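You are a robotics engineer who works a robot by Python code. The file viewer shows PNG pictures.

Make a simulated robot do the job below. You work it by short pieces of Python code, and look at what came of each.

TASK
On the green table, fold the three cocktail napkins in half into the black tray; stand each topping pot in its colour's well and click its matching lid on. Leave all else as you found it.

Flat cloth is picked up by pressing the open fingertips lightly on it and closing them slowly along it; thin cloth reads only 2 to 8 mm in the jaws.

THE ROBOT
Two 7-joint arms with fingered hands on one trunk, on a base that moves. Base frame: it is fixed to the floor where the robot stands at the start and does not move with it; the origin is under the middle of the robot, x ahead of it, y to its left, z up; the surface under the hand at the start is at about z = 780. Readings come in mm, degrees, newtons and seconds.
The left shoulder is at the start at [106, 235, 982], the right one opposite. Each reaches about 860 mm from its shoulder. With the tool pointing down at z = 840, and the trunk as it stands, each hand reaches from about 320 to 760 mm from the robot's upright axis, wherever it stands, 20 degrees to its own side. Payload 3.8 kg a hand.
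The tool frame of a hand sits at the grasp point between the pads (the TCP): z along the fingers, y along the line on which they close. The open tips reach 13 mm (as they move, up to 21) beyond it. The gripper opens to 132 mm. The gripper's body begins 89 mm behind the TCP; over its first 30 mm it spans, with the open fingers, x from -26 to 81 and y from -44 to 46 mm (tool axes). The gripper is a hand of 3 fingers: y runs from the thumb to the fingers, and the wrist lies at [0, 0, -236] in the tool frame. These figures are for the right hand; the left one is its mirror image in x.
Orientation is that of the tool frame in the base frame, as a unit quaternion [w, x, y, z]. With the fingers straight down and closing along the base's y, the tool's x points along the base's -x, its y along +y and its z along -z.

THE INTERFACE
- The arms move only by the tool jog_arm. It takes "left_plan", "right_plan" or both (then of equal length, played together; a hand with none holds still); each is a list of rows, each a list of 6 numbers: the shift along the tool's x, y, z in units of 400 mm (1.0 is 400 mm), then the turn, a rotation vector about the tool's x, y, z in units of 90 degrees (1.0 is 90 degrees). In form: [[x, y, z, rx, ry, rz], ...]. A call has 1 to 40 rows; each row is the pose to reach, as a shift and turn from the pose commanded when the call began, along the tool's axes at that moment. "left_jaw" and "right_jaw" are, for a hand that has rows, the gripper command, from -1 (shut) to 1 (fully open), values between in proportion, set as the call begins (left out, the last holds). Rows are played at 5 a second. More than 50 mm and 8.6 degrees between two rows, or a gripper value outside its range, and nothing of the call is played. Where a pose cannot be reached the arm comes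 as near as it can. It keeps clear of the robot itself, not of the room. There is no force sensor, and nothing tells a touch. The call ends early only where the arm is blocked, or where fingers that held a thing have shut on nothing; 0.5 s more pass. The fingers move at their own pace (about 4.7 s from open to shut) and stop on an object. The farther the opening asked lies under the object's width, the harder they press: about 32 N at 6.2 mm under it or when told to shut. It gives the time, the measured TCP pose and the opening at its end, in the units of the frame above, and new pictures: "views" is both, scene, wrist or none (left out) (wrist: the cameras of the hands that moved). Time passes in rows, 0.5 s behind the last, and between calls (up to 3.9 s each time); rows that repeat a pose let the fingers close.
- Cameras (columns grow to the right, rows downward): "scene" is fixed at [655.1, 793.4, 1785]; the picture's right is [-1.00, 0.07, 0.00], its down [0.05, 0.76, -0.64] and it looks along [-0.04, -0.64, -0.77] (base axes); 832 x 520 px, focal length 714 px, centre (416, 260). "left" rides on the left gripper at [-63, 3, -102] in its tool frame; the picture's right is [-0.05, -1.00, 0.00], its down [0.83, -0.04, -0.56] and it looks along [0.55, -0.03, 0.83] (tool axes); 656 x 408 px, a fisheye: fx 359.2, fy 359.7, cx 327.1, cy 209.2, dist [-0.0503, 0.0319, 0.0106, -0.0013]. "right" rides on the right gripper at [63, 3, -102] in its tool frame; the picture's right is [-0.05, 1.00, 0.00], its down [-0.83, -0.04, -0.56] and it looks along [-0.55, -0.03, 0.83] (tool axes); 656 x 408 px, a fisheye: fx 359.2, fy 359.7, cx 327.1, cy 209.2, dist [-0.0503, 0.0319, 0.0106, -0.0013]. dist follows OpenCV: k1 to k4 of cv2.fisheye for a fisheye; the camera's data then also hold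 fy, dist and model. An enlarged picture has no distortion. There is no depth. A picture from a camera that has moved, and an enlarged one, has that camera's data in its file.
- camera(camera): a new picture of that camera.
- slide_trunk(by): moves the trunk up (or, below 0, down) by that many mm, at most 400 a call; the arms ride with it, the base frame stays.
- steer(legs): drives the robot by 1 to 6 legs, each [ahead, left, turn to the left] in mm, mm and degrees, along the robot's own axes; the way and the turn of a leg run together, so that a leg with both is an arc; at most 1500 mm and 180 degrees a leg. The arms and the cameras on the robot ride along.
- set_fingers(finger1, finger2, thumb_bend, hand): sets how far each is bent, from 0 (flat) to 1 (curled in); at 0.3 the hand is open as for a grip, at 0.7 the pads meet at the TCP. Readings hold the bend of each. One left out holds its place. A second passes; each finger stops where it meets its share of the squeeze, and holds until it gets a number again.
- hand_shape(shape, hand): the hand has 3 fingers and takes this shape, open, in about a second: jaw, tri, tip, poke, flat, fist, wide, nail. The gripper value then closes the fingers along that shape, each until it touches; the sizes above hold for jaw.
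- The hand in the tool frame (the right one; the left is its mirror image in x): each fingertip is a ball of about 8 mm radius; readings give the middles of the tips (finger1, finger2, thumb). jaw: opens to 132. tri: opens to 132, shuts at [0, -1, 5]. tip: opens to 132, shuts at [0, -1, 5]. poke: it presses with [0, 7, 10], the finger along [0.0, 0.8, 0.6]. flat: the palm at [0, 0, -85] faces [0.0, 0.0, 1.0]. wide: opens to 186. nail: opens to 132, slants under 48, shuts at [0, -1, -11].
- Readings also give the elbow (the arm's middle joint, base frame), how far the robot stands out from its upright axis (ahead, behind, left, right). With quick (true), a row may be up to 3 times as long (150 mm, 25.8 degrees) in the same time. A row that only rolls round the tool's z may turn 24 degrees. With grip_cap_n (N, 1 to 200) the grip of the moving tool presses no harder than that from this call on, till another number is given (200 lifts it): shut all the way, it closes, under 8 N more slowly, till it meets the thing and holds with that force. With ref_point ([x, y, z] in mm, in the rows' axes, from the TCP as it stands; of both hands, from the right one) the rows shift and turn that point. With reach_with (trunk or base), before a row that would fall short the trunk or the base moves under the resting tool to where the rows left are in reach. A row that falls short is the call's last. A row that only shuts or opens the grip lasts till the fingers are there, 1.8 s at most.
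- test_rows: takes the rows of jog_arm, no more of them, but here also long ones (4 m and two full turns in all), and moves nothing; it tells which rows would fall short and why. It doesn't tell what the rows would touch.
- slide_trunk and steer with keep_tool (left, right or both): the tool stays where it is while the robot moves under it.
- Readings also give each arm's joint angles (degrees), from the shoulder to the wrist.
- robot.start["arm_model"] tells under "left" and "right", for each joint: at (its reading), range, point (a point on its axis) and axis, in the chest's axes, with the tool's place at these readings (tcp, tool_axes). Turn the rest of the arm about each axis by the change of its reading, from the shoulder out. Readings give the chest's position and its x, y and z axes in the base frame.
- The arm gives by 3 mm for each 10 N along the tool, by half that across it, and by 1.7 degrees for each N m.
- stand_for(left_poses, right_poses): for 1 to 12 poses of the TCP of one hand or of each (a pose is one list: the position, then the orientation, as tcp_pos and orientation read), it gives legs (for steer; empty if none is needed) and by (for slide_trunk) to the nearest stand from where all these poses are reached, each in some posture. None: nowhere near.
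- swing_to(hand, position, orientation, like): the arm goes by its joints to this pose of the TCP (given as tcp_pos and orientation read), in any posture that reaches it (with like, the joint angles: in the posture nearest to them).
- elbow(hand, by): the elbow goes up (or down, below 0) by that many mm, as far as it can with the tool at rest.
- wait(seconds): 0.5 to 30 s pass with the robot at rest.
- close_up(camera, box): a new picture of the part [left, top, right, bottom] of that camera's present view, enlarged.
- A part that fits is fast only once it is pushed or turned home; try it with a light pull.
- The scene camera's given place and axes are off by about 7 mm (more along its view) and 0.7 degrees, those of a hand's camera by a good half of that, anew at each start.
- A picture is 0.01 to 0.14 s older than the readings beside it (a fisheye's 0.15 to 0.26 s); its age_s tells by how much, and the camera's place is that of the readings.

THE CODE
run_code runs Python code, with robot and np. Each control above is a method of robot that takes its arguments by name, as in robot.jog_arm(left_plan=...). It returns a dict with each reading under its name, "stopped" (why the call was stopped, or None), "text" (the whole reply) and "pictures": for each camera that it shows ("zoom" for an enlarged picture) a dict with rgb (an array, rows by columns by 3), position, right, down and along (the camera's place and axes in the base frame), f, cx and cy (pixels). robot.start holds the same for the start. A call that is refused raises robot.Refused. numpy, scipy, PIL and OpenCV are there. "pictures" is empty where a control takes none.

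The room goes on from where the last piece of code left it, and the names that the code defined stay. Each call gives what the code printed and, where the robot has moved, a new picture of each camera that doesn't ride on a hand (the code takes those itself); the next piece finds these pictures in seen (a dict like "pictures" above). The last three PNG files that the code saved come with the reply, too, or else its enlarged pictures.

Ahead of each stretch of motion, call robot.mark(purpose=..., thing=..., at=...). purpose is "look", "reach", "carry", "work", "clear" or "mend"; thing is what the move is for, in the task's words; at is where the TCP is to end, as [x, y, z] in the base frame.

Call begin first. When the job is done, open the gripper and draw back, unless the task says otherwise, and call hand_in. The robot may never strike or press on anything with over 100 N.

Request:
begin()

```text
The code runs in /workdir/runs/start0.
t: 0.0
left_tcp_pos: [467.5, 233.8, 931.9]
left_orientation: [0.003, 0.002, 1.0, 0.0]
left_grip_width: 131.9
left_shape: jaw
left_bend: [0.3, 0.3, 0.3]
left_fingertips: [[-12.1, 73.8, 4.9], [12.2, 73.5, 5.1], [0.6, -74.4, 3.9]]
left_joint angles: [113.3, 76.6, -42.9, 109.8, -72.8, 115.2, -25.0]
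left_elbow: [329.9, 463.0, 1033.0]
right_tcp_pos: [553.8, -227.1, 906.3]
right_orientation: [0.002, 0.003, 1.0, -0.001]
right_grip_width: 131.9
right_shape: jaw
right_bend: [0.3, 0.3, 0.3]
right_fingertips: [[12.0, 74.1, 4.7], [-12.3, 73.7, 6.0], [-0.7, -74.9, 3.5]]
right_joint angles: [113.0, 66.3, -46.0, 91.7, 94.0, -115.5, -36.9]
right_elbow: [368.0, -422.0, 1012.0]
trunk travel left (down, up): [-278.0, 204.0]
robot x, y, heading: [1.2, 1.4, -0.1]
stands out: [600.0, 290.0, 540.0, 500.0]
chest position: [58.6, 0.2, 981.2]
chest axes: [[0.831, 0.0, -0.5563], [0.0, 1.0, 0.0], [0.5563, 0.0, 0.831]]
at 0 s; pictures: scene
```

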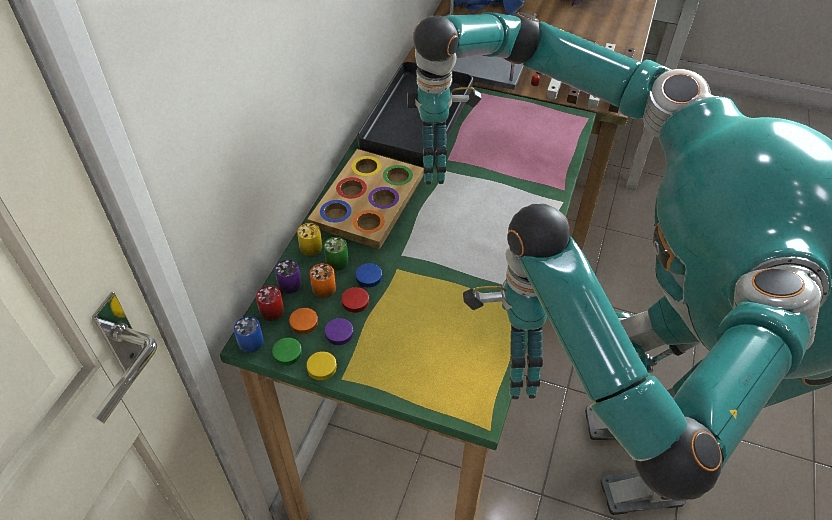

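```python
import numpy as np, cv2, json
from PIL import Image
print(robot.start.keys())
print(json.dumps(robot.start['arm_model'],default=lambda o: np.asarray(o).tolist()))
p=robot.start['pictures']['scene']
print({k:v for k,v in p.items() if k!='rgb'})
S0=p
z=robot.close_up(camera='scene',box=[210,200,410,400])
Image.fromarray(z['pictures']['zoom']['rgb']).save('z1.png')
print({k:v for k,v in z['pictures']['zoom'].items() if k!='rgb'}, z['pictures']['zoom']['rgb'].shape)
L0=robot.camera(camera='left')['pictures']['left']
R0=robot.camera(camera='right')['pictures']['right']
print({k:v for k,v in L0.items() if k!='rgb'})
print({k:v for k,v in R0.items() if k!='rgb'})
Image.fromarray(L0['rgb']).save('l0.png')
Image.fromarray(R0['rgb']).save('r0.png')
```

```text
dict_keys(['stopped', 'text', 't', 'left_tcp_pos', 'left_orientation', 'left_grip_width', 'left_shape', 'left_bend', 'left_fingertips', 'left_joint angles', 'left_elbow', 'right_tcp_pos', 'right_orientation', 'right_grip_width', 'right_shape', 'right_bend', 'right_fingertips', 'right_joint angles', 'right_elbow', 'trunk travel left (down, up)', 'robot x, y, heading', 'stands out', 'chest position', 'chest axes', 'pictures', 'arm_model'])
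{"left": {"at": [113.31, 76.61, -42.87, 109.79, -72.75, 115.25, -25.01], "range": [[-66.0, 170.0], [-23.0, 147.0], [-147.0, 147.0], [2.0, 144.0], [-164.0, 164.0], [-115.0, 115.0], [-172.0, 172.0]], "point": [[20.0, 173.9, 0.0], [38.7, 234.5, 27.2], [83.9, 308.3, 70.4], [196.7, 462.8, 193.8], [219.3, 399.8, 267.7], [234.5, 233.7, 382.3], [265.4, 233.7, 336.7]], "axis": [[0.0, -0.9553, -0.2955], [-0.3957, -0.2714, 0.8773], [-0.4672, -0.763, -0.4468], [0.8487, -0.2454, -0.4685], [-0.0751, 0.821, -0.5659], [0.7516, 0.4195, 0.509], [-0.5607, 0.0, 0.828]], "slides": [false, false, false, false, false, false, false], "tcp": [367.0, 233.7, 186.6], "tool_axes": [[-0.828, 0.0036, -0.5607], [0.003, 1.0, 0.0021], [0.5607, 0.0, -0.828]]}, "right": {"at": [113.02, 66.33, -46.01, 91.66, 93.95, -115.54, -36.9], "range": [[-66.0, 170.0], [-23.0, 147.0], [-147.0, 147.0], [2.0, 144.0], [-164.0, 164.0], [-115.0, 115.0], [-172.0, 172.0]], "point": [[20.0, -173.9, 0.0], [38.8, -234.5, 27.1], [97.0, -297.1, 72.4], [239.7, -422.4, 197.9], [277.8, -372.4, 275.3], [320.7, -226.7, 409.1], [351.4, -226.8, 363.5]], "axis": [[0.0, -0.9553, 0.2955], [0.3911, -0.272, -0.8792], [0.602, -0.647, 0.4679], [-0.7649, -0.299, 0.5706], [0.2118, 0.7198, 0.6611], [0.6597, -0.6044, 0.4467], [0.5593, -0.0022, -0.8289]], "slides": [false, false, false, false, false, false, false], "tcp": [452.9, -227.2, 213.2], "tool_axes": [[-0.8289, 0.0049, -0.5593], [0.0053, 1.0, 0.0009], [0.5593, -0.0022, -0.8289]]}}
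{'position': array([ 655.1,  793.4, 1785. ]), 'right': array([-0.9977,  0.0677,  0.    ]), 'down': array([ 0.0518,  0.7638, -0.6433]), 'along': array([-0.0435, -0.6419, -0.7656]), 'f': 714.3, 'cx': 416.0, 'cy': 260.0, 'age_s': 0.132}
{'position': array([ 655.1,  793.4, 1785. ]), 'right': array([-0.9977,  0.0677,  0.    ]), 'down': array([ 0.0518,  0.7638, -0.6433]), 'along': array([-0.0435, -0.6419, -0.7656]), 'f': 1857.3, 'cx': 691.6, 'cy': 156.0, 'age_s': 0.132} (520, 832, 3)
{'position': array([ 529.5,  237.8, 1034.2]), 'right': array([ 4.710e-02, -9.989e-01, -8.000e-04]), 'down': array([-0.8335, -0.0398,  0.551 ]), 'along': array([-0.5505, -0.0253, -0.8345]), 'f': 359.2, 'cx': 327.1, 'cy': 209.2, 'fy': 359.7, 'dist': array([-0.0503,  0.0319,  0.0106, -0.0013]), 'model': 'fisheye', 'age_s': 0.223}
{'position': array([ 491.7, -222.9, 1008.8]), 'right': array([ 5.790e-02,  9.983e-01, -9.000e-04]), 'down': array([ 0.8284, -0.0476,  0.5581]), 'along': array([ 0.5571, -0.0331, -0.8297]), 'f': 359.2, 'cx': 327.1, 'cy': 209.2, 'fy': 359.7, 'dist': array([-0.0503,  0.0319,  0.0106, -0.0013]), 'model': 'fisheye', 'age_s': 0.237}
at 0 s; pictures: z1.png, l0.png, r0.png
```

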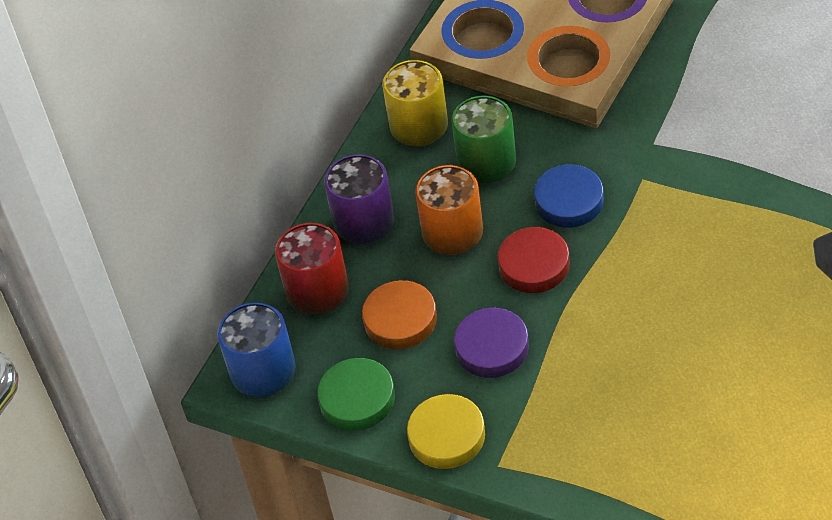

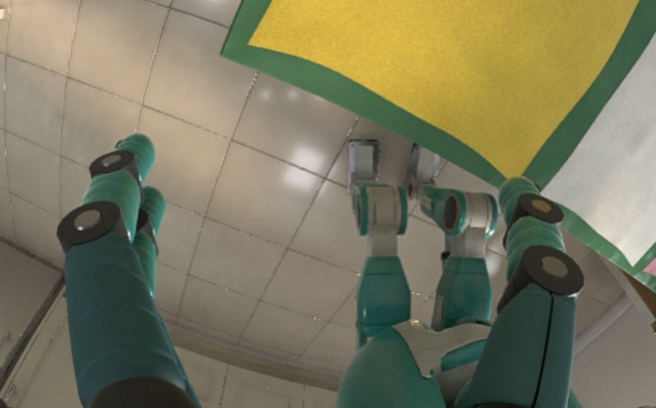

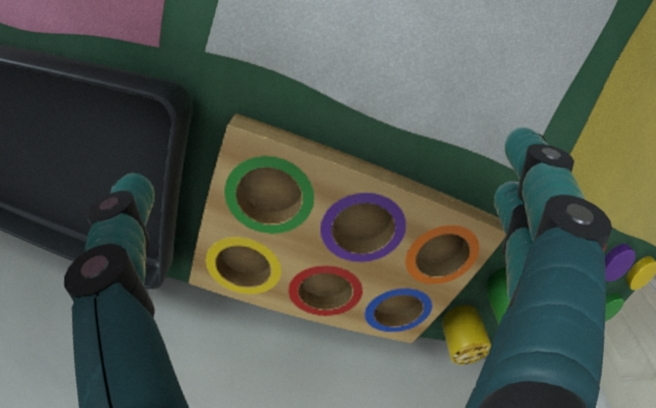

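```python
def zoom(cam,box,name=None):
    z=robot.close_up(camera=cam,box=box)['pictures']['zoom']
    if name: Image.fromarray(z['rgb']).save(name)
    return z
Z1=zoom('scene',[210,200,410,400])
Z2=zoom('scene',[290,50,490,260],'z2.png')
Z3=zoom('scene',[400,60,640,300],'z3.png')
Z4=zoom('scene',[320,240,560,460],'z4.png')
for Z in (Z1,Z2,Z3,Z4): print(Z['f'],Z['cx'],Z['cy'],Z['rgb'].shape)
```

```text
1857.3 691.6 156.0 (520, 832, 3)
1768.9 480.4 520.0 (520, 832, 3)
1547.7 190.7 433.3 (520, 832, 3)
1688.4 359.3 47.3 (520, 832, 3)
at 0 s; pictures: z2.png, z3.png, z4.png
```

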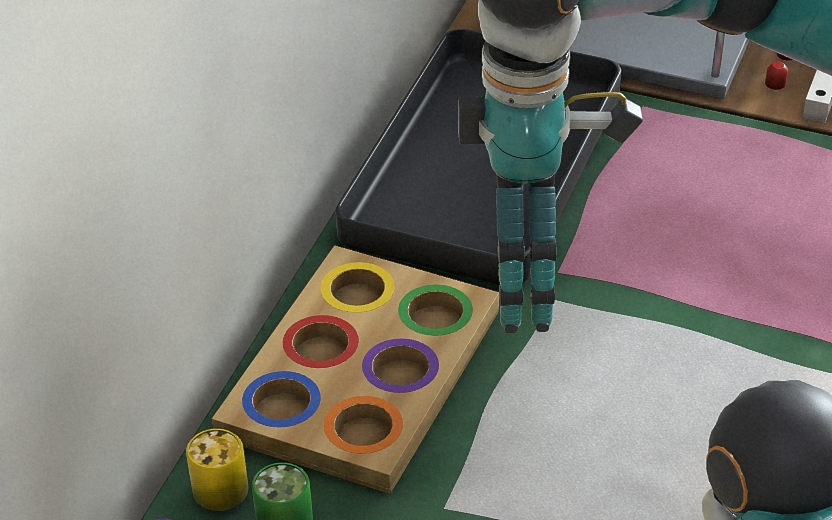

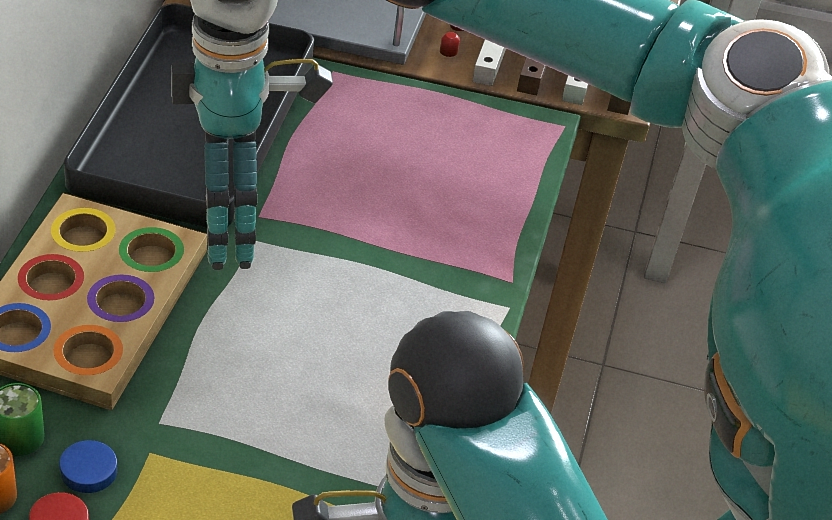

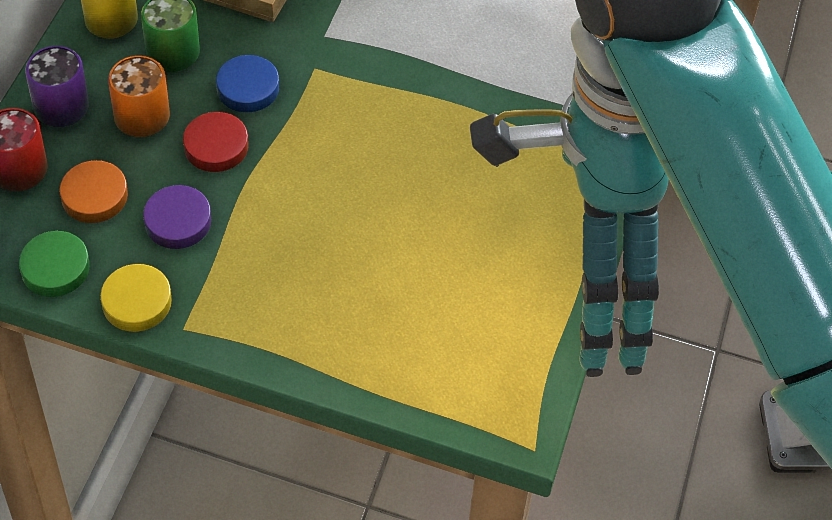

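```python
from scipy.spatial.transform import Rotation as Rot
from scipy.optimize import least_squares
np.set_printoptions(precision=1,suppress=True,linewidth=160)
def ray(P,u,v):
    if P.get('model')=='fisheye':
        K=np.array([[P['f'],0,P['cx']],[0,P['fy'],P['cy']],[0,0,1.]])
        q=cv2.fisheye.undistortPoints(np.array([[[u,v]]],float),K,np.array(P['dist'],float))[0,0]
        x,y=q
    else:
        x=(u-P['cx'])/P['f']; y=(v-P['cy'])/P.get('fy',P['f'])
    d=x*np.array(P['right'])+y*np.array(P['down'])+np.array(P['along'])
    return np.array(P['position'],float),d/np.linalg.norm(d)
def onz(P,u,v,z):
    o,d=ray(P,u,v); return o+d*(z-o[2])/d[2]
def proj(P,X):
    X=np.atleast_2d(np.array(X,float))-P['position']
    x=X@P['right']; y=X@P['down']; z=X@P['along']
    if P.get('model')=='fisheye':
        r=np.hypot(x,y); th=np.arctan2(r,z); k=P['dist']
        td=th*(1+k[0]*th**2+k[1]*th**4+k[2]*th**6+k[3]*th**8)
        s=td/np.maximum(r,1e-9)
        return np.c_[P['cx']+P['f']*x*s,P['cy']+P['fy']*y*s]
    return np.c_[P['cx']+P['f']*x/z,P['cy']+P.get('fy',P['f'])*y/z]
def tri(*obs):
    A=np.zeros((3,3));b=np.zeros(3);rs=[]
    for P,u,v in obs:
        o,d=ray(P,u,v);M=np.eye(3)-np.outer(d,d);A+=M;b+=M@o;rs.append((o,M))
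    X=np.linalg.solve(A,b)
    return X,[round(float(np.linalg.norm(M@(X-o))),1) for o,M in rs]
print('yellow corner near-left',tri((Z4,535,450),(L0,248,43)))
print('table corner near-left',tri((Z4,553,481),(L0,222,54)))
print('white far right',tri((Z3,240,242),(R0,206,51)))
print('pink far left',tri((Z3,260,217),(R0,160,46)))
print('wells')
for n,a,b in [('green',(436,310),(268,194)),('yellow',(357,287),(243,265)),('red',(320,341),(325,290)),('purple',(400,365),(363,227)),('blue',(282,399),(398,311)),('orange',(363,425),(442,256))]:
    print(n,tri((Z2,*a),(R0,*b)))
print('table')
for n,P,u,v in [('nl',Z4,553,481),('fl',Z1,182,402),('nr',Z3,579,116),]:
    print(n,onz(P,u,v,780))
print('yellow',[onz(Z4,u,v,780) for u,v in [(535,450),(184,329),(314,69)]])
print('white',[onz(Z3,u,v,780) for u,v in [(160,424),(240,242),(509,308)]])
print('pink',[onz(Z3,u,v,780) for u,v in [(260,217),(333,72),(565,126),(513,281)]])
```

```text
yellow corner near-left (array([502.1, 294. , 771.2]), [4.1, 4.1])
table corner near-left (array([493.5, 315. , 768.6]), [3.6, 3.6])
white far right (array([ 526.1, -318.7,  743. ]), [5.4, 5.4])
pink far left (array([ 508.9, -352.9,  746.4]), [0.5, 0.5])
wells
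green (array([ 621.4, -272.1,  787.8]), [2.9, 2.9])
yellow (array([ 685.3, -302. ,  791.8]), [4.2, 4.2])
red (array([ 716. , -236.2,  794.3]), [3.2, 3.2])
purple (array([ 652.6, -204.6,  792.5]), [1.8, 1.8])
blue (array([ 746.1, -170.8,  797.6]), [3.5, 3.5])
orange (array([ 683.8, -138.9,  795.8]), [2.3, 2.3])
table
nl [498.9 320.6 780. ]
fl [935.2 132.7 780. ]
nr [ 172.3 -446.   780. ]
yellow [array([507.5, 298.4, 780. ]), array([734.2, 193. , 780. ]), array([634.2, -29.8, 780. ])]
white [array([623.4, -61.3, 780. ]), array([ 535.4, -282. ,  780. ]), array([ 298.9, -178.2,  780. ])]
pink [array([ 513.2, -315.6,  780. ]), array([ 414.5, -535.8,  780. ]), array([ 190.2, -431.1,  780. ]), array([ 288.2, -212.6,  780. ])]
at 0 s; pictures: none, as the robot has not moved
```

```python
def q2R(q): 
    q=np.array(q,float); return Rot.from_quat([q[1],q[2],q[3],q[0]]).as_matrix()
def R2q(R):
    q=Rot.from_matrix(R).as_quat(); return [float(q[3]),float(q[0]),float(q[1]),float(q[2])]
st=robot.start
def tipsW(r,h):
    return np.array(r[h+'_tcp_pos'])+np.array(r[h+'_fingertips'])@q2R(r[h+'_orientation']).T
from PIL import ImageDraw
def mark(P,pts,name=None,col=(255,0,0),r=3,im=None):
    im=im or Image.fromarray(P['rgb']).copy(); d=ImageDraw.Draw(im)
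    for u,v in proj(P,pts): d.ellipse([u-r,v-r,u+r,v+r],outline=col)
    if name: im.save(name)
    return im
ZR=zoom('scene',[385,115,485,201]); ZL=zoom('scene',[475,325,575,411])
print(ZR['f'],proj(ZR,tipsW(st,'right')),proj(ZL,tipsW(st,'left')))
mark(ZR,tipsW(st,'right'),'a.png',r=8*ZR['f']/1350)
mark(ZL,tipsW(st,'left'),'b.png',r=8*ZL['f']/1000)
a=mark(R0,tipsW(st,'right'),r=22); b=mark(L0,tipsW(st,'left'),r=22)
im=Image.new('RGB',(656,816)); im.paste(a,(0,0)); im.paste(b,(0,408)); im.save('c.png')
```

```text
4319.3 [[463.7 339.7]
 [382.3 345.2]
 [384.3  19.3]] [[ 384.6  366.8]
 [ 490.7  360.4]
 [ 342.  -162. ]]
at 0 s; pictures: a.png, b.png, c.png
```

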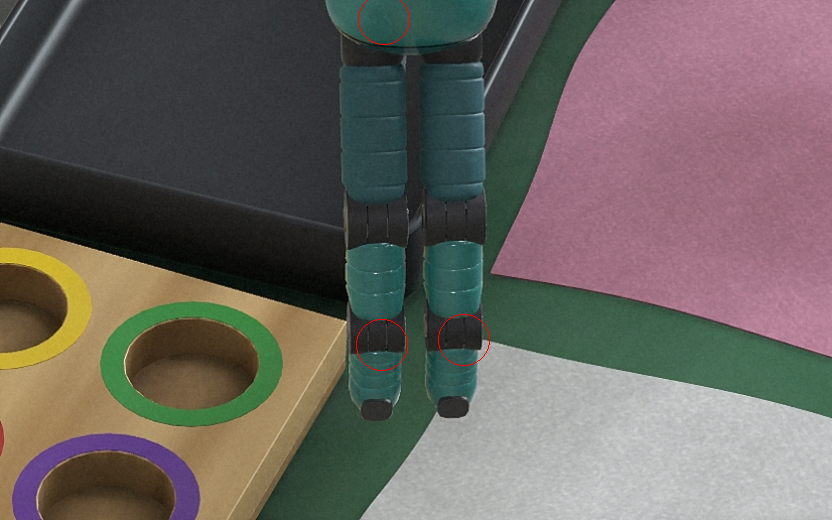

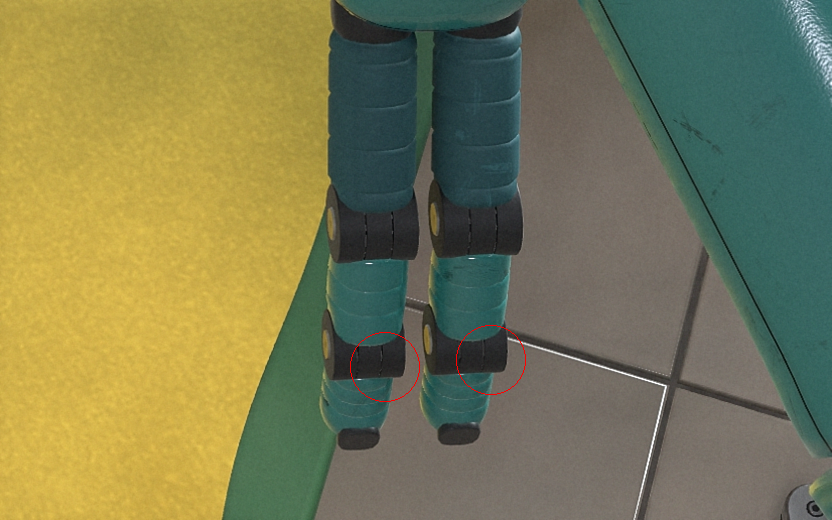

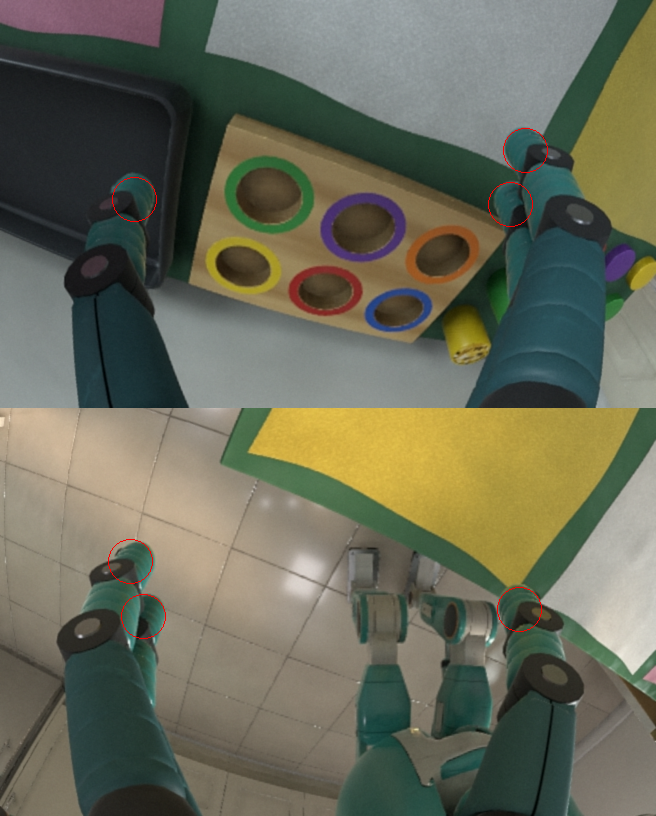

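```python
RA=zoom('right',[140,20,520,350],'a.png')
RB=zoom('right',[0,20,260,300],'b.png')
LA=zoom('left',[200,0,656,300],'c.png')
for Z in (RA,RB,LA): print({k:v for k,v in Z.items() if k!='rgb'},Z['rgb'].shape)
```

```text
{'position': array([ 491.7, -222.9, 1008.8]), 'right': array([ 0.1,  1. , -0. ]), 'down': array([ 0.8, -0. ,  0.6]), 'along': array([ 0.6, -0. , -0.8]), 'f': 488.1, 'cx': 321.5, 'cy': 376.5, 'age_s': 0.237} (656, 656, 3)
{'position': array([ 491.7, -222.9, 1008.8]), 'right': array([ 0.1,  1. , -0. ]), 'down': array([ 0.8, -0. ,  0.6]), 'along': array([ 0.6, -0. , -0.8]), 'f': 490.1, 'cx': 749.3, 'cy': 451.5, 'age_s': 0.237} (656, 656, 3)
{'position': array([ 529.5,  237.8, 1034.2]), 'right': array([ 0., -1., -0.]), 'down': array([-0.8, -0. ,  0.6]), 'along': array([-0.6, -0. , -0.8]), 'f': 323.4, 'cx': 139.0, 'cy': 430.4, 'age_s': 0.223} (656, 656, 3)
at 0 s; pictures: a.png, b.png, c.png
```

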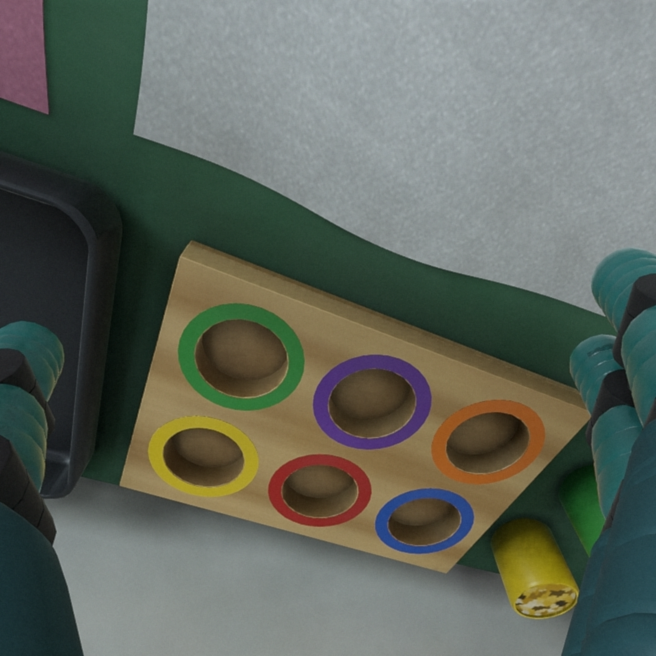

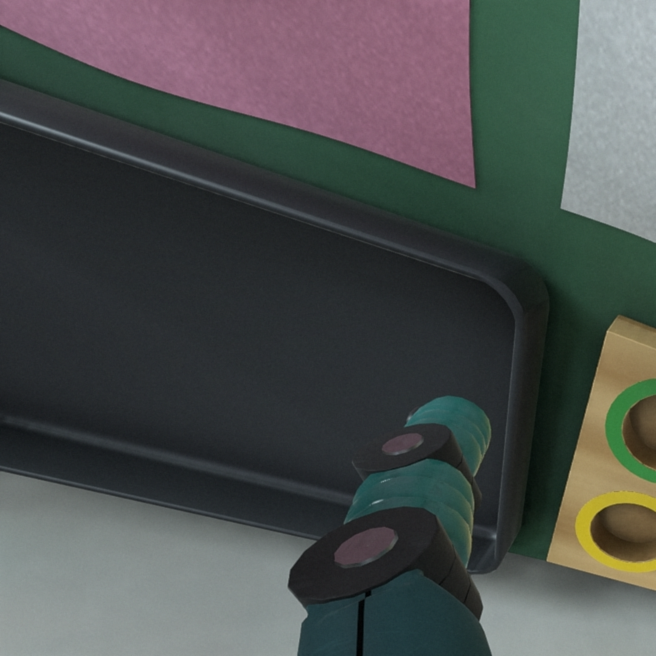

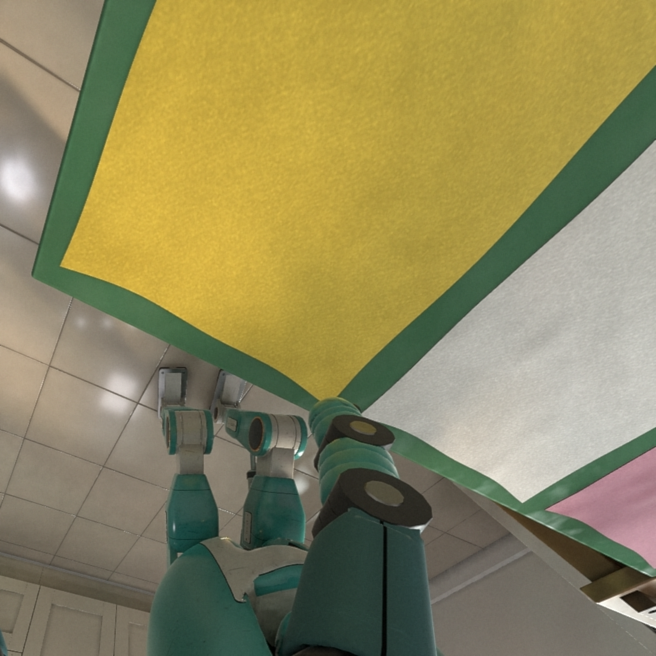

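```python
SA=zoom('scene',[295,140,455,255],'a.png')
SB=zoom('scene',[340,50,520,180],'b.png')
SC=zoom('scene',[215,215,400,385],'c.png')
for Z in (SA,SB,SC): print({k:v for k,v in Z.items() if k in('f','cx','cy')},Z['rgb'].shape)
```

```text
{'f': 3230.1, 'cx': 601.4, 'cy': 542.6} (520, 832, 3)
{'f': 2857.4, 'cx': 360.0, 'cy': 840.0} (520, 832, 3)
{'f': 2185.1, 'cx': 747.9, 'cy': 137.6} (520, 832, 3)
at 0 s; pictures: a.png, b.png, c.png
```

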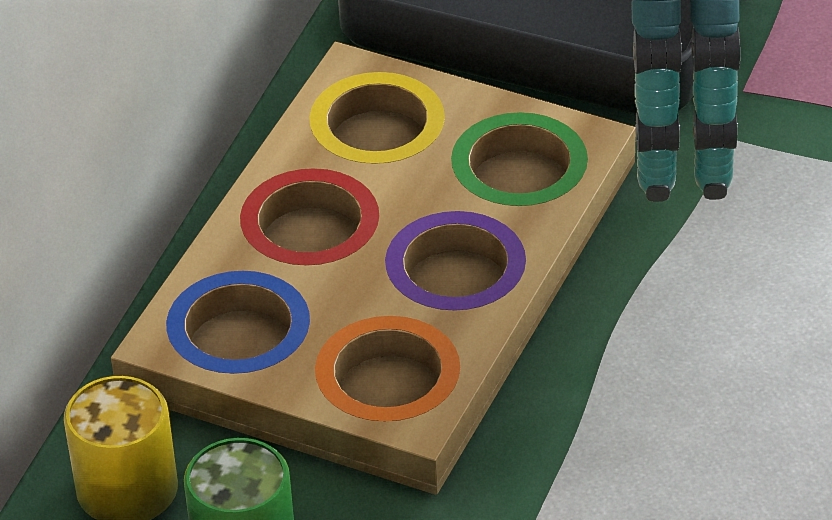

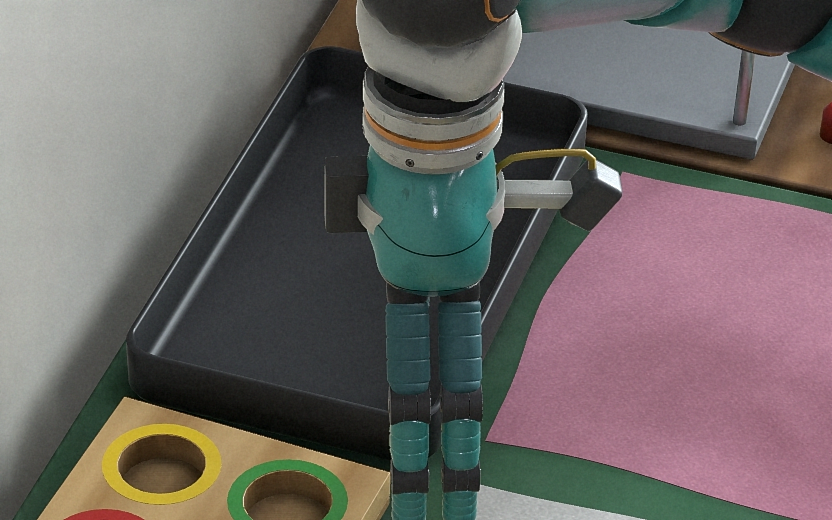

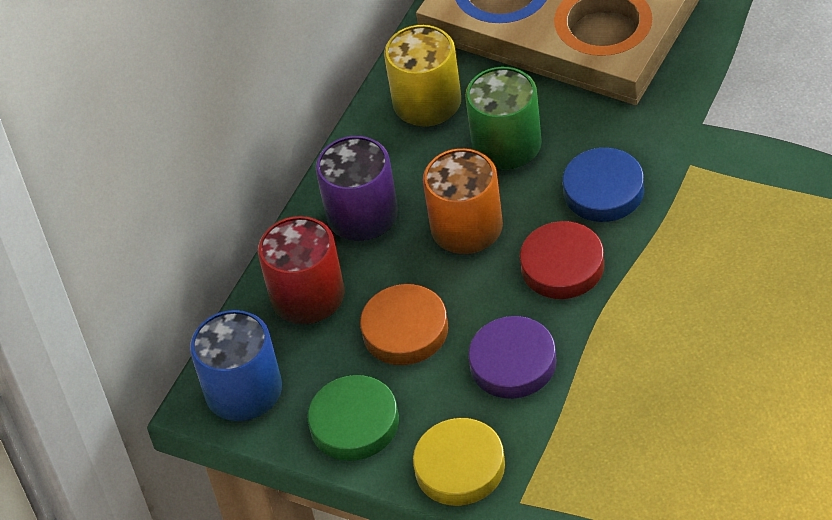

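```python
def corr(P,c):
    # c: 6 params in camera axes (shift mm, rotvec deg)
    B=np.c_[P['right'],P['down'],P['along']].astype(float)
    U,_,Vt=np.linalg.svd(B);B=U@Vt
    B2=B@Rot.from_rotvec(np.radians(c[3:])).as_matrix()
    Q=dict(P);Q['position']=np.array(P['position'])+B@c[:3];Q['right'],Q['down'],Q['along']=B2.T
    return Q
# name: (zclass, [(cam,P,u,v)])
F={
 'wg':('r',[('s',SA,519.5,159),('r',RA,241.5,356.5)]),
 'wy':('r',[('s',SA,377,117.5),('r',RA,203.5,456)]),
 'wr':('r',[('s',SA,309.5,216.5),('r',RA,320,490)]),
 'wp':('r',[('s',SA,455.5,260.5),('r',RA,372,402)]),
 'wb':('r',[('s',SA,238,322),('r',RA,424,521)]),
 'wo':('r',[('s',SA,388,368.5),('r',RA,488.5,442)]),
 'c1':('r',[('s',SA,335,42),('r',RA,120.5,485)]),
 'c2':('r',[('s',SA,111,358),('r',RA,447.5,573)]),
 'c3':('r',[('s',SA,436,461),('r',RA,590,411)]),
 'c4':('r',[('s',SA,638,127),('r',RA,180,257)]),
 'wfr':('t',[('s',SA,735,141),('r',RA,134,133.5)]),
 'pfl':('t',[('s',SA,743,92),('r',RA,49,114.5)]),
 'ynl':('t',[('s',Z4,535,450),('l',LA,60.5,266)]),
 'wnr':('t',[('s',Z3,509,308),('l',LA,521,503)]),
 'pnl':('t',[('s',Z3,513,281),('l',LA,546,510)]),
}
tips=[('r',ZR,0,453,386),('r',ZR,1,374,388),('l',ZL,0,356,404),('l',ZL,1,456,400)]
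names=list(F)
X0=np.array([onz(F[n][1][0][1],*F[n][1][0][2:],795 if F[n][0]=='r' else 775)[:2] for n in names])
def unpack(x): return dict(s=x[:6],r=x[6:12],l=x[12:18]),dict(r=x[18:21],l=x[21:24]),dict(t=x[24],r=x[25]),x[26:].reshape(-1,2)
def res(x):
    C,T,Zc,XY=unpack(x);r=[]
    r+=list(C['s']/[5,5,9,.5,.5,.5])+list(C['r']/[2.5,2.5,2.5,.3,.3,.3])+list(C['l']/[2.5,2.5,2.5,.3,.3,.3])+list(T['r']/2.5)+list(T['l']/2.5)
    for n,xy in zip(names,XY):
        X=np.r_[xy,Zc[F[n][0]]]
        for c,P,u,v in F[n][1]:
            Q=corr(P,C[c]); 
            if c!='s': Q['position']=Q['position']+T[c]
            r+=list((proj(Q,X)[0]-[u,v])/1.2)
    for h,P,i,u,v in tips:
        X=tipsW(st,{'r':'right','l':'left'}[h])[i]+T[h]
        r+=list((proj(corr(P,C['s']),X)[0]-[u,v])/4)
    return np.array(r)
sol=least_squares(res,np.r_[np.zeros(24),775,795,X0.ravel()])
C,T,Zc,XY=unpack(sol.x)
np.set_printoptions(precision=2)
print(C,T,Zc,sol.cost);print(np.sqrt(np.diag(np.linalg.inv(sol.jac.T@sol.jac)))[:28]);print(res(sol.x))
for n,xy in zip(names,XY):print(n,xy)
```

```text
{'s': array([-0.44,  1.  , -5.2 ,  0.56,  0.26, -0.62]), 'r': array([ 0.05,  1.37,  0.46,  0.2 , -0.1 ,  0.14]), 'l': array([ 1.39,  0.07, -0.36, -0.02,  0.18, -0.03])} {'r': array([-0.7 ,  0.58, -0.06]), 'l': array([ 0.56, -1.02, -0.08])} {'t': np.float64(781.3501345388077), 'r': np.float64(805.7969892718505)} 15.296326630684995
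[3.75 3.59 6.45 0.17 0.19 0.21 2.08 1.49 1.58 0.22 0.24 0.19 1.92 1.69 2.08 0.26 0.22 0.21 2.   2.26 2.09 1.87 2.09 2.11 2.91 2.71 2.38 3.4 ]
[-0.09  0.2  -0.58  1.12  0.51 -1.23  0.02  0.55  0.18  0.67 -0.33  0.46  0.56  0.03 -0.14 -0.06  0.6  -0.1  -0.28  0.23 -0.02  0.22 -0.41 -0.03  1.25 -0.02
  0.04  1.61  0.51 -0.38  0.35  0.79  0.22  0.26 -0.23  0.43  0.54  0.51 -0.42  0.79 -0.08  0.2  -0.22 -0.21  0.12  1.11 -1.05 -0.04 -0.12 -0.57  0.47 -0.38
 -0.4   0.44 -0.58 -1.2  -0.27 -1.13  1.06 -0.03 -1.05 -0.11  0.08 -1.05 -1.6  -0.13  0.12 -1.34  1.   -0.24  0.12  0.75 -0.06  0.1   0.09  0.06  0.36  0.24
  0.3  -0.28 -0.22 -0.11 -0.15  0.2   0.05 -0.38 -0.46  0.25 -0.67  0.12  0.72 -0.2 ]
wg [ 614.9  -269.19]
wy [ 678.22 -300.2 ]
wr [ 708.99 -236.82]
wp [ 645.92 -205.89]
wb [ 739.68 -173.75]
wo [ 676.54 -142.48]
c1 [ 697.   -353.11]
c2 [ 792.84 -155.17]
c3 [658.12 -90.7 ]
c4 [ 561.88 -287.7 ]
wfr [ 515.94 -302.95]
pfl [ 507.75 -336.38]
ynl [498.69 288.56]
wnr [ 288.17 -199.32]
pnl [ 277.9  -235.25]
at 0 s; pictures: none, as the robot has not moved
```

```python
CAL=dict(C)
def cs(P): return corr(P,CAL['s'])
np.set_printoptions(precision=1)
nl=onz(cs(Z4),553,481,780); fl=onz(cs(SC),148,427,780); nr=onz(cs(Z3),579,116,780)
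print(nl,fl,nr)
v=(nl-nr);v/=np.linalg.norm(v);print(np.degrees(np.arctan2(-v[0],v[1])), np.degrees(np.arctan2(*(fl-nl)[1::-1])))
TH=np.arctan2(-v[0],v[1])
U=np.array([np.cos(TH),np.sin(TH),0]);V=np.array([-np.sin(TH),np.cos(TH),0]);EZ=np.array([0,0,1.])
RT=np.c_[U,V,EZ]
def toT(X): return np.array(X)@RT
def toW(x): return np.array(x,float)@RT.T
print('table',toT(nl),toT(fl),toT(nr))
print('yellow',[toT(onz(cs(Z4),u,v,781)) for u,v in [(535,450),(184,329),(314,69)]], toT(onz(corr(LA,CAL['l']),330,408,781)))
print('white',[toT(onz(cs(Z3),u,v,781)) for u,v in [(160,424),(240,242),(509,308)]],toT(onz(corr(LA,CAL['l']),361,414,781)))
print('pink',[toT(onz(cs(Z3),u,v,781)) for u,v in [(260,217),(333,72),(565,126),(513,281)]])
for n,xy in zip(names,XY):print(n,toT(np.r_[xy,0]))
# rectified top view
def topview(P,z,u0=280,u1=860,v0=-420,v1=540,s=1.0,name=None,grid=50):
    us=np.arange(u1,u0,-1/s);vs=np.arange(v1,v0,-1/s)
    UU,VV=np.meshgrid(us,vs,indexing='ij')
    X=toW(np.c_[UU.ravel(),VV.ravel(),np.full(UU.size,z)])
    p=proj(P,X).astype(np.float32).reshape(*UU.shape,2)
    im=cv2.remap(P['rgb'],p[...,0],p[...,1],cv2.INTER_CUBIC)
    im=Image.fromarray(im)
    if grid:
        d=ImageDraw.Draw(im,'RGBA')
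        for u in range(int(np.ceil(u0/grid)*grid),int(u1),grid):
            d.line([0,(u1-u)*s,im.width,(u1-u)*s],fill=(0,255,255,70));d.text((2,(u1-u)*s),str(u),fill=(0,255,255,255))
        for v in range(int(np.ceil(v0/grid)*grid),int(v1),grid):
            d.line([(v1-v)*s,0,(v1-v)*s,im.height],fill=(0,255,255,70));d.text(((v1-v)*s+2,2),str(v),fill=(0,255,255,255))
    if name: im.save(name)
    return im
topview(cs(S0),781,s=1.3,name='a.png')
topview(cs(SB),812,u0=540,u1=860,v0=-420,v1=20,s=2,name='b.png')
topview(corr(R0,CAL['r']),812,u0=540,u1=860,v0=-420,v1=20,s=2,name='c.png')
```

```text
[489.6 310.2 780. ] [930.4 125.  780. ] [ 158.9 -478.8  780. ]
-22.74469063847391 -22.79433446495848
table [331.6 475.4 780. ] [809.7 475.  780. ] [ 331.6 -380.1  780. ]
yellow [array([348.3, 458.6, 781. ]), array([599.9, 451.2, 781. ]), array([596. , 202.9, 781. ])] [341.9 205.6 781. ]
white [array([598.5, 169. , 781. ]), array([605. , -74.2, 781. ]), array([343.3, -73. , 781. ])] [349.3 175.5 781. ]
pink [array([ 597.7, -114.9,  781. ]), array([ 594. , -363.8,  781. ]), array([ 342.4, -357.2,  781. ]), array([ 347. , -109.8,  781. ])]
wg [671.2 -10.5   0. ]
wy [741.5 -14.6   0. ]
wr [745.4  55.7   0. ]
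wp [675.3  59.8   0. ]
wb [749.3 125.7   0. ]
wo [679.  130.2   0. ]
c1 [779.3 -56.2   0. ]
c2 [791.2 163.4   0. ]
c3 [642.  170.8   0. ]
c4 [629.4 -48.1   0. ]
wfr [592.9 -79.9   0. ]
pfl [ 598.3 -113.9    0. ]
ynl [348.3 458.9   0. ]
wnr [342.8 -72.4   0. ]
pnl [ 347.2 -109.5    0. ]
at 0 s; pictures: a.png, b.png, c.png
```

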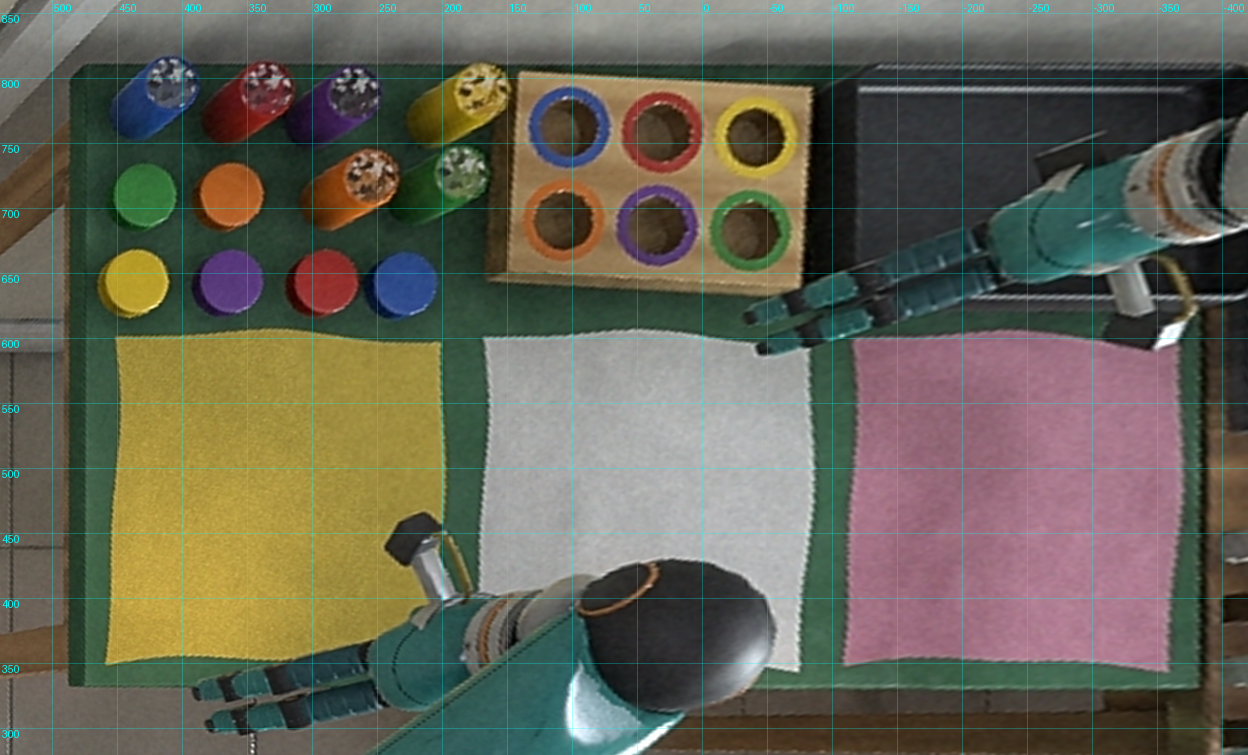

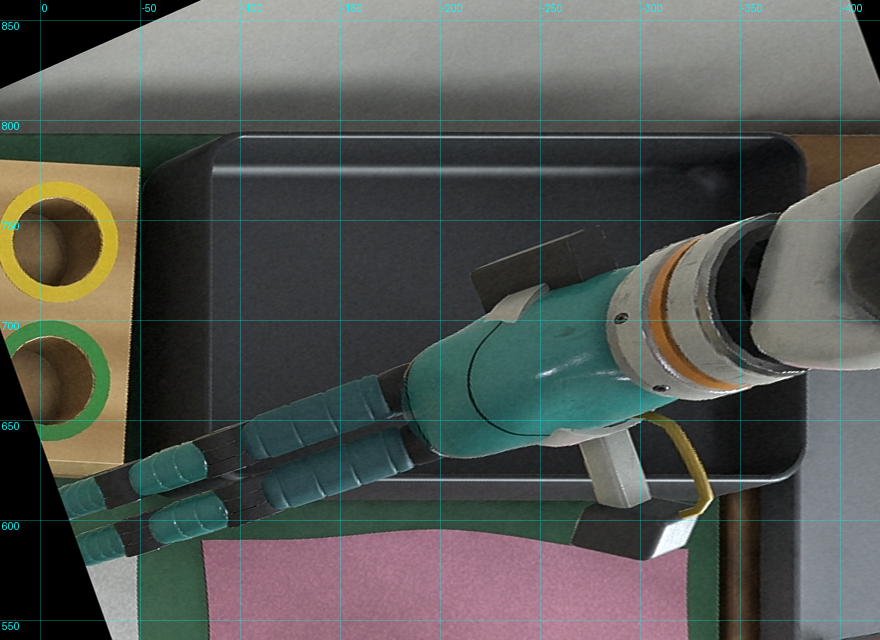

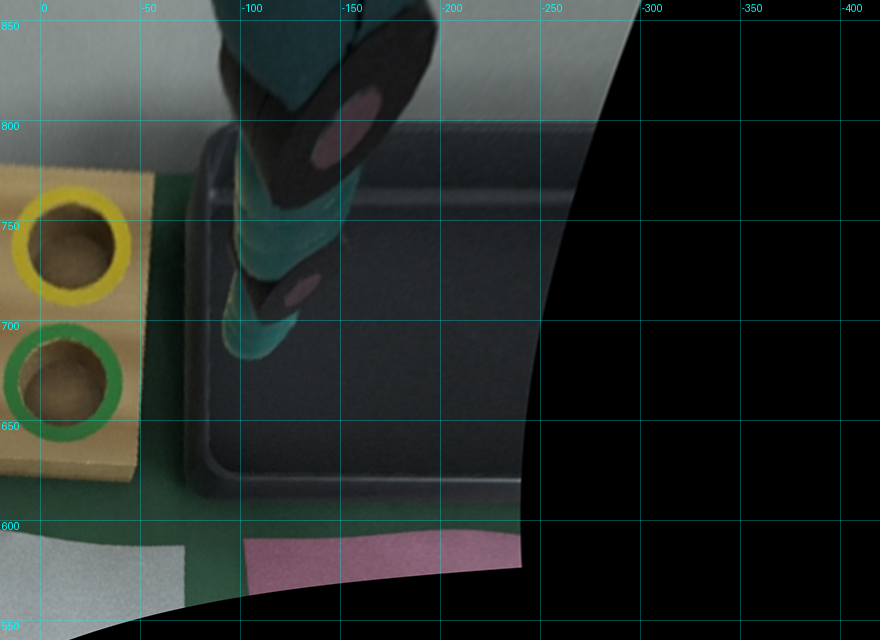

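```python
SW=zoom('scene',[200,340,400,520],'a.png')
SR=zoom('scene',[540,250,832,520],'b.png')
def Rtool(yaw_deg,tilt_deg=0):
    # in table frame: yaw 0 -> tool x=-u, y=+v ; yaw about +z ; tilt>0: fingers point away from the robot (+u)
    R=np.array([[-1,0,0],[0,1,0],[0,0,-1.]])
    return RT@Rot.from_euler('y',-tilt_deg,degrees=True).as_matrix()@Rot.from_euler('z',yaw_deg,degrees=True).as_matrix()@R
print(RT.T@Rtool(90,20))
def pose(u,v,z,yaw,tilt=0): return list(map(float,toW([u,v,z])))+R2q(Rtool(yaw,tilt))
for nm,vs in [('all',[329,48,-236]),('wp',[48,-236])]:
    Lp=[];Rp=[]
    for vc in vs:
        Lp+=[pose(473,vc+85,797,90),pose(473,vc+85,930,90)];Rp+=[pose(473,vc-85,797,90),pose(473,vc-85,930,90)]
    Lp+=[pose(760,-229+85,920,90,25),pose(675,-229+85,797,90,25)];Rp+=[pose(760,-229-85,920,90,25),pose(675,-229-85,797,90,25)]
    r=robot.stand_for(left_poses=Lp,right_poses=Rp);print(nm,r['text'])
r=robot.stand_for(left_poses=[pose(770,430,820,0),pose(770,430,900,0),pose(741,-15,900,0),pose(741,-15,820,0),pose(640,440,797,0)]);print(r['text'])
```

```text
[[-0.  -0.9  0.3]
 [-1.   0.  -0. ]
 [-0.  -0.3 -0.9]]
all legs: [[150.0, -75.0, 0.0], [0.0, 0.0, -30.0]]
by: 100.0
wp legs: [[75.0, -150.0, 0.0], [0.0, 0.0, -30.0]]
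by: 0.0
legs: [[225.0, -75.0, 0.0], [0.0, 0.0, -30.0]]
by: 100.0
at 0 s; pictures: scene, a.png, b.png
```

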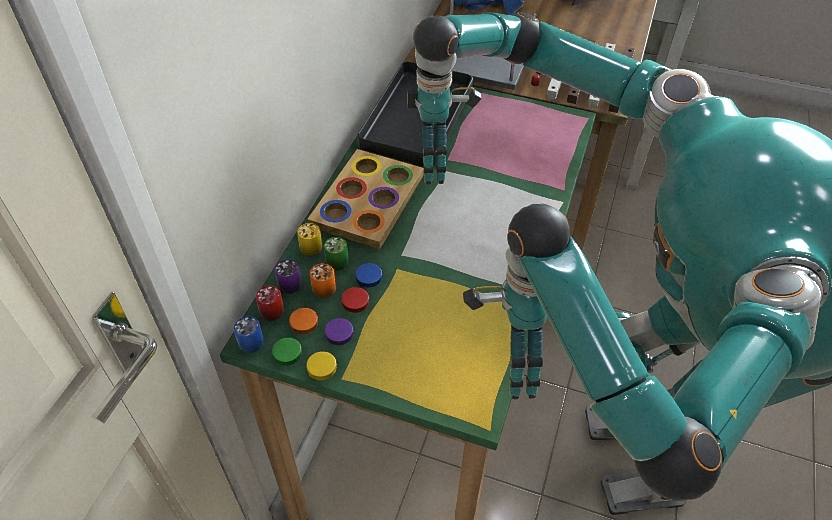

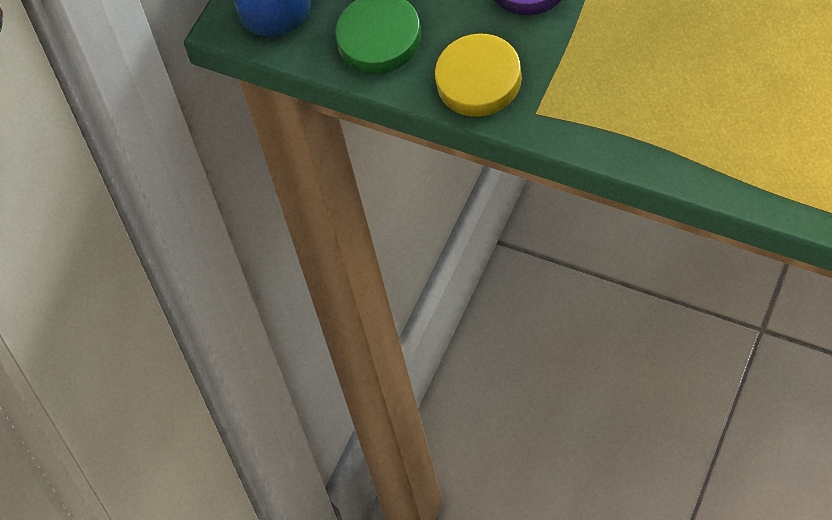

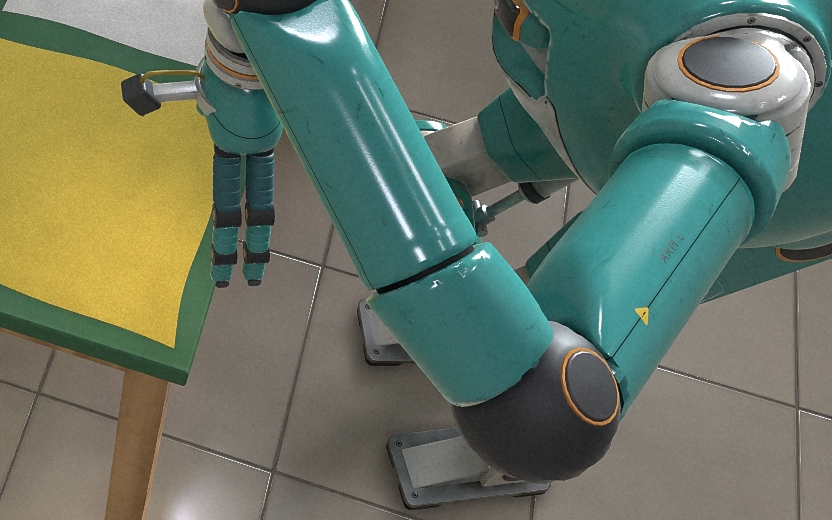

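```python
for u,v in [(527,181),(498,243),(421,408)]: print('skirt bottom',toT(onz(cs(SW),u,v,0)))
for z in (60,80,100): print(z,[toT(onz(cs(SW),u,v,z)) for u,v in [(484,168),(400,345),(328,485)]])
print('feet',[toT(onz(cs(SR),u,v,20)) for u,v in [(358,300),(365,358),(388,437),(405,500),(548,485)]])
AM=robot.start['arm_model']
def fk(h,q,full=False):
    m=AM[h];R=np.eye(3);t=np.zeros(3);pts=[];axs=[]
    for i in range(7):
        a=R@np.array(m['axis'][i]);a/=np.linalg.norm(a);p=R@np.array(m['point'][i])+t
        pts.append(p);axs.append(a)
        Ri=Rot.from_rotvec(a*np.radians(q[i]-m['at'][i])).as_matrix()
        R=Ri@R;t=Ri@(t-p)+p
    P=R@np.array(m['tcp'])+t;Q=R@np.array(m['tool_axes']).T
    return (P,Q,np.array(pts),np.array(axs)) if full else (P,Q)
CA=np.array(st['chest axes']).T;CP=np.array(st['chest position'])
for h in('left','right'):
    P,Q,pts,_=fk(h,AM[h]['at'],True);print(CP+CA@P,CA@Q,CP+pts@CA.T)
def ik(h,P,Q,cp,ca,q0=None):
    Pc=ca.T@(P-cp);Qc=ca.T@Q;rg=np.array(AM[h]['range']);mid=rg.mean(1);half=(rg[:,1]-rg[:,0])/2
    def f(q):
        p,r=fk(h,q)
        return np.r_[p-Pc,300*Rot.from_matrix(r@Qc.T).as_rotvec(),1.0*((q-mid)/half)**5]
    q0=np.clip(AM[h]['at'] if q0 is None else q0,rg[:,0]+.5,rg[:,1]-.5)
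    s=least_squares(f,q0,bounds=(rg[:,0],rg[:,1]),max_nfev=60)
    return s.x,np.linalg.norm(s.fun[:6]),np.min(np.r_[s.x-rg[:,0],rg[:,1]-s.x])
def chest(u,v,hd,dz=0,pitch=33.8,dx=0):
    Rz=Rot.from_euler('z',np.degrees(TH)+hd,degrees=True).as_matrix()
    return toW([u,v,0])+Rz@np.array([57.4+dx,0,981.2+dz]),Rz@Rot.from_euler('y',pitch,degrees=True).as_matrix()
```

```text
skirt bottom [814.3 107.5   0. ]
skirt bottom [814.1 177.9   0. ]
skirt bottom [813.4 351.    0. ]
60 [array([840.6, 137.9,  60. ]), array([838.5, 325.6,  60. ]), array([841.3, 460.5,  60. ])]
80 [array([834.3, 147.8,  80. ]), array([832.2, 333.3,  80. ]), array([835. , 466.6,  80. ])]
100 [array([828. , 157.6, 100. ]), array([825.9, 341. , 100. ]), array([828.7, 472.7, 100. ])]
feet [array([ 156.3, -103.3,   20. ]), array([130.4, -15.8,  20. ]), array([80.4, 89.3, 20. ]), array([ 44.9, 168. ,  20. ]), array([-130.1,   85.1,   20. ])]
[467.4 233.9 932.1] [[-1.  0.  0.]
 [ 0.  1.  0.]
 [-0.  0. -1.]] [[  75.2  174.1  970.1]
 [ 105.9  234.7  982.3]
 [ 167.5  308.5  993. ]
 [ 329.9  463.  1032.8]
 [ 389.8  400.  1081.7]
 [ 466.1  233.9 1168.4]
 [ 466.5  233.9 1113.4]]
[ 553.6 -227.   906.4] [[-1.  0.  0.]
 [ 0.  1. -0.]
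 [-0. -0. -1.]] [[  75.2 -173.7  970.1]
 [ 105.9 -234.3  982.1]
 [ 179.5 -296.9  987.4]
 [ 367.9 -422.2 1012.3]
 [ 442.6 -372.2 1055.4]
 [ 552.7 -226.5 1142.8]
 [ 552.8 -226.6 1087.8]]
at 0 s; pictures: none, as the robot has not moved
```

```python
def evalstand(u,v,hd,dz,pitch,dx,vs=(-236,48,329),s=85,verbose=False):
    cp,ca=chest(u,v,hd,dz,pitch,dx);out=[]
    for h,sg in(('left',1),('right',-1)):
        ps=[]
        for vc in vs: ps+=[(473,vc+sg*s,797,0),(473,vc+sg*s,930,0)]
        ps+=[(755,-229+sg*s,920,20),(675,-229+sg*s,797,25)]
        q=None;row=[]
        for a,b,c,t in ps:
            q,e,m=ik(h,toW([a,b,c]),Rtool(90,t),cp,ca,q)
            row.append(f'{m:3.0f}' if e<1 else f'X{e:2.0f}')
            if verbose: print(h,(a,b,c,t),q,round(e,1))
        out.append(' '.join(row))
    print((u,v,hd,dz),' | '.join(out))
for u,v,hd in [(60,0,0),(100,0,0),(140,0,0),(100,-60,0),(100,-60,10),(100,40,0),(140,40,0),(160,0,-7)]:
    for dz,pitch,dx in [(0,33.8,0),(100,22,-25)]:
        evalstand(u,v,hd,dz,pitch,dx)
```

```text
(60, 0, 0, 0)  32  20  16  20  25  21 X266 X241 |  17  12  25  21  24  16  21  38
(60, 0, 0, 100)  36  34  22  23  29  29 X27  30 |  22  22  31  32  16  21  21  44
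(100, 0, 0, 0)  32  20   8  18  17  18  19  34 |  11  21 X64 X56 X291 X279   5  18
(100, 0, 0, 100)  36  35  14  15  22  24 X 2  34 |  14  14  23  24  18  23  28  36
(140, 0, 0, 0)  31  20   1  11  10  15  25  33 |   7  10 X61 X50 X289 X275  11  23
(140, 0, 0, 100)  35  35   6   7  15  16  32  35 |   7   9  16  17  18  24  33  27
(100, -60, 0, 0)  33  22   5  15  21  17  27  35 |   6  14  27  21  10   3  30  26
(100, -60, 0, 100)  43  36  11  12  29  26  39  45 |  11  12  32  32   0   5  36  34
(100, -60, 10, 0)  32  20  14  20  30  10 X 4  35 |   5   9 X60 X52 X288 X278  16  25
(100, -60, 10, 100)  35  35  20  21  35  29 X 7  31 |   5  11 X94 X70 X322 X298   8  11
(100, 40, 0, 0)  31  19  12  21  13  20 X18  34 |  17   9 X33 X26 X258 X246   8  22
(100, 40, 0, 100)  29  34  17  18  17  21 X22  25 |  17  18  19  19  26  31  22  38
(140, 40, 0, 0)  30  19   5  15   6  17  23  32 |  10   8 X30 X19 X256 X242  14  28
(140, 40, 0, 100)  28  34  10  10  12  12  18  28 |  11  15 X63 X37 X287 X261   7  11
(160, 0, -7, 0)  30  21 X30   3   1   4  25  32 |   3  12  14  22  16  14  30  21
(160, 0, -7, 100)  41  36 X 7 X 6   7   9  38  42 |   7   8  19  19  10  16  33  28
at 0 s; pictures: none, as the robot has not moved
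```

```python
SN=zoom('scene',[420,0,660,130],'a.png')
SY=zoom('scene',[335,255,445,365],'b.png')
```

```text
at 0 s; pictures: a.png, b.png
```

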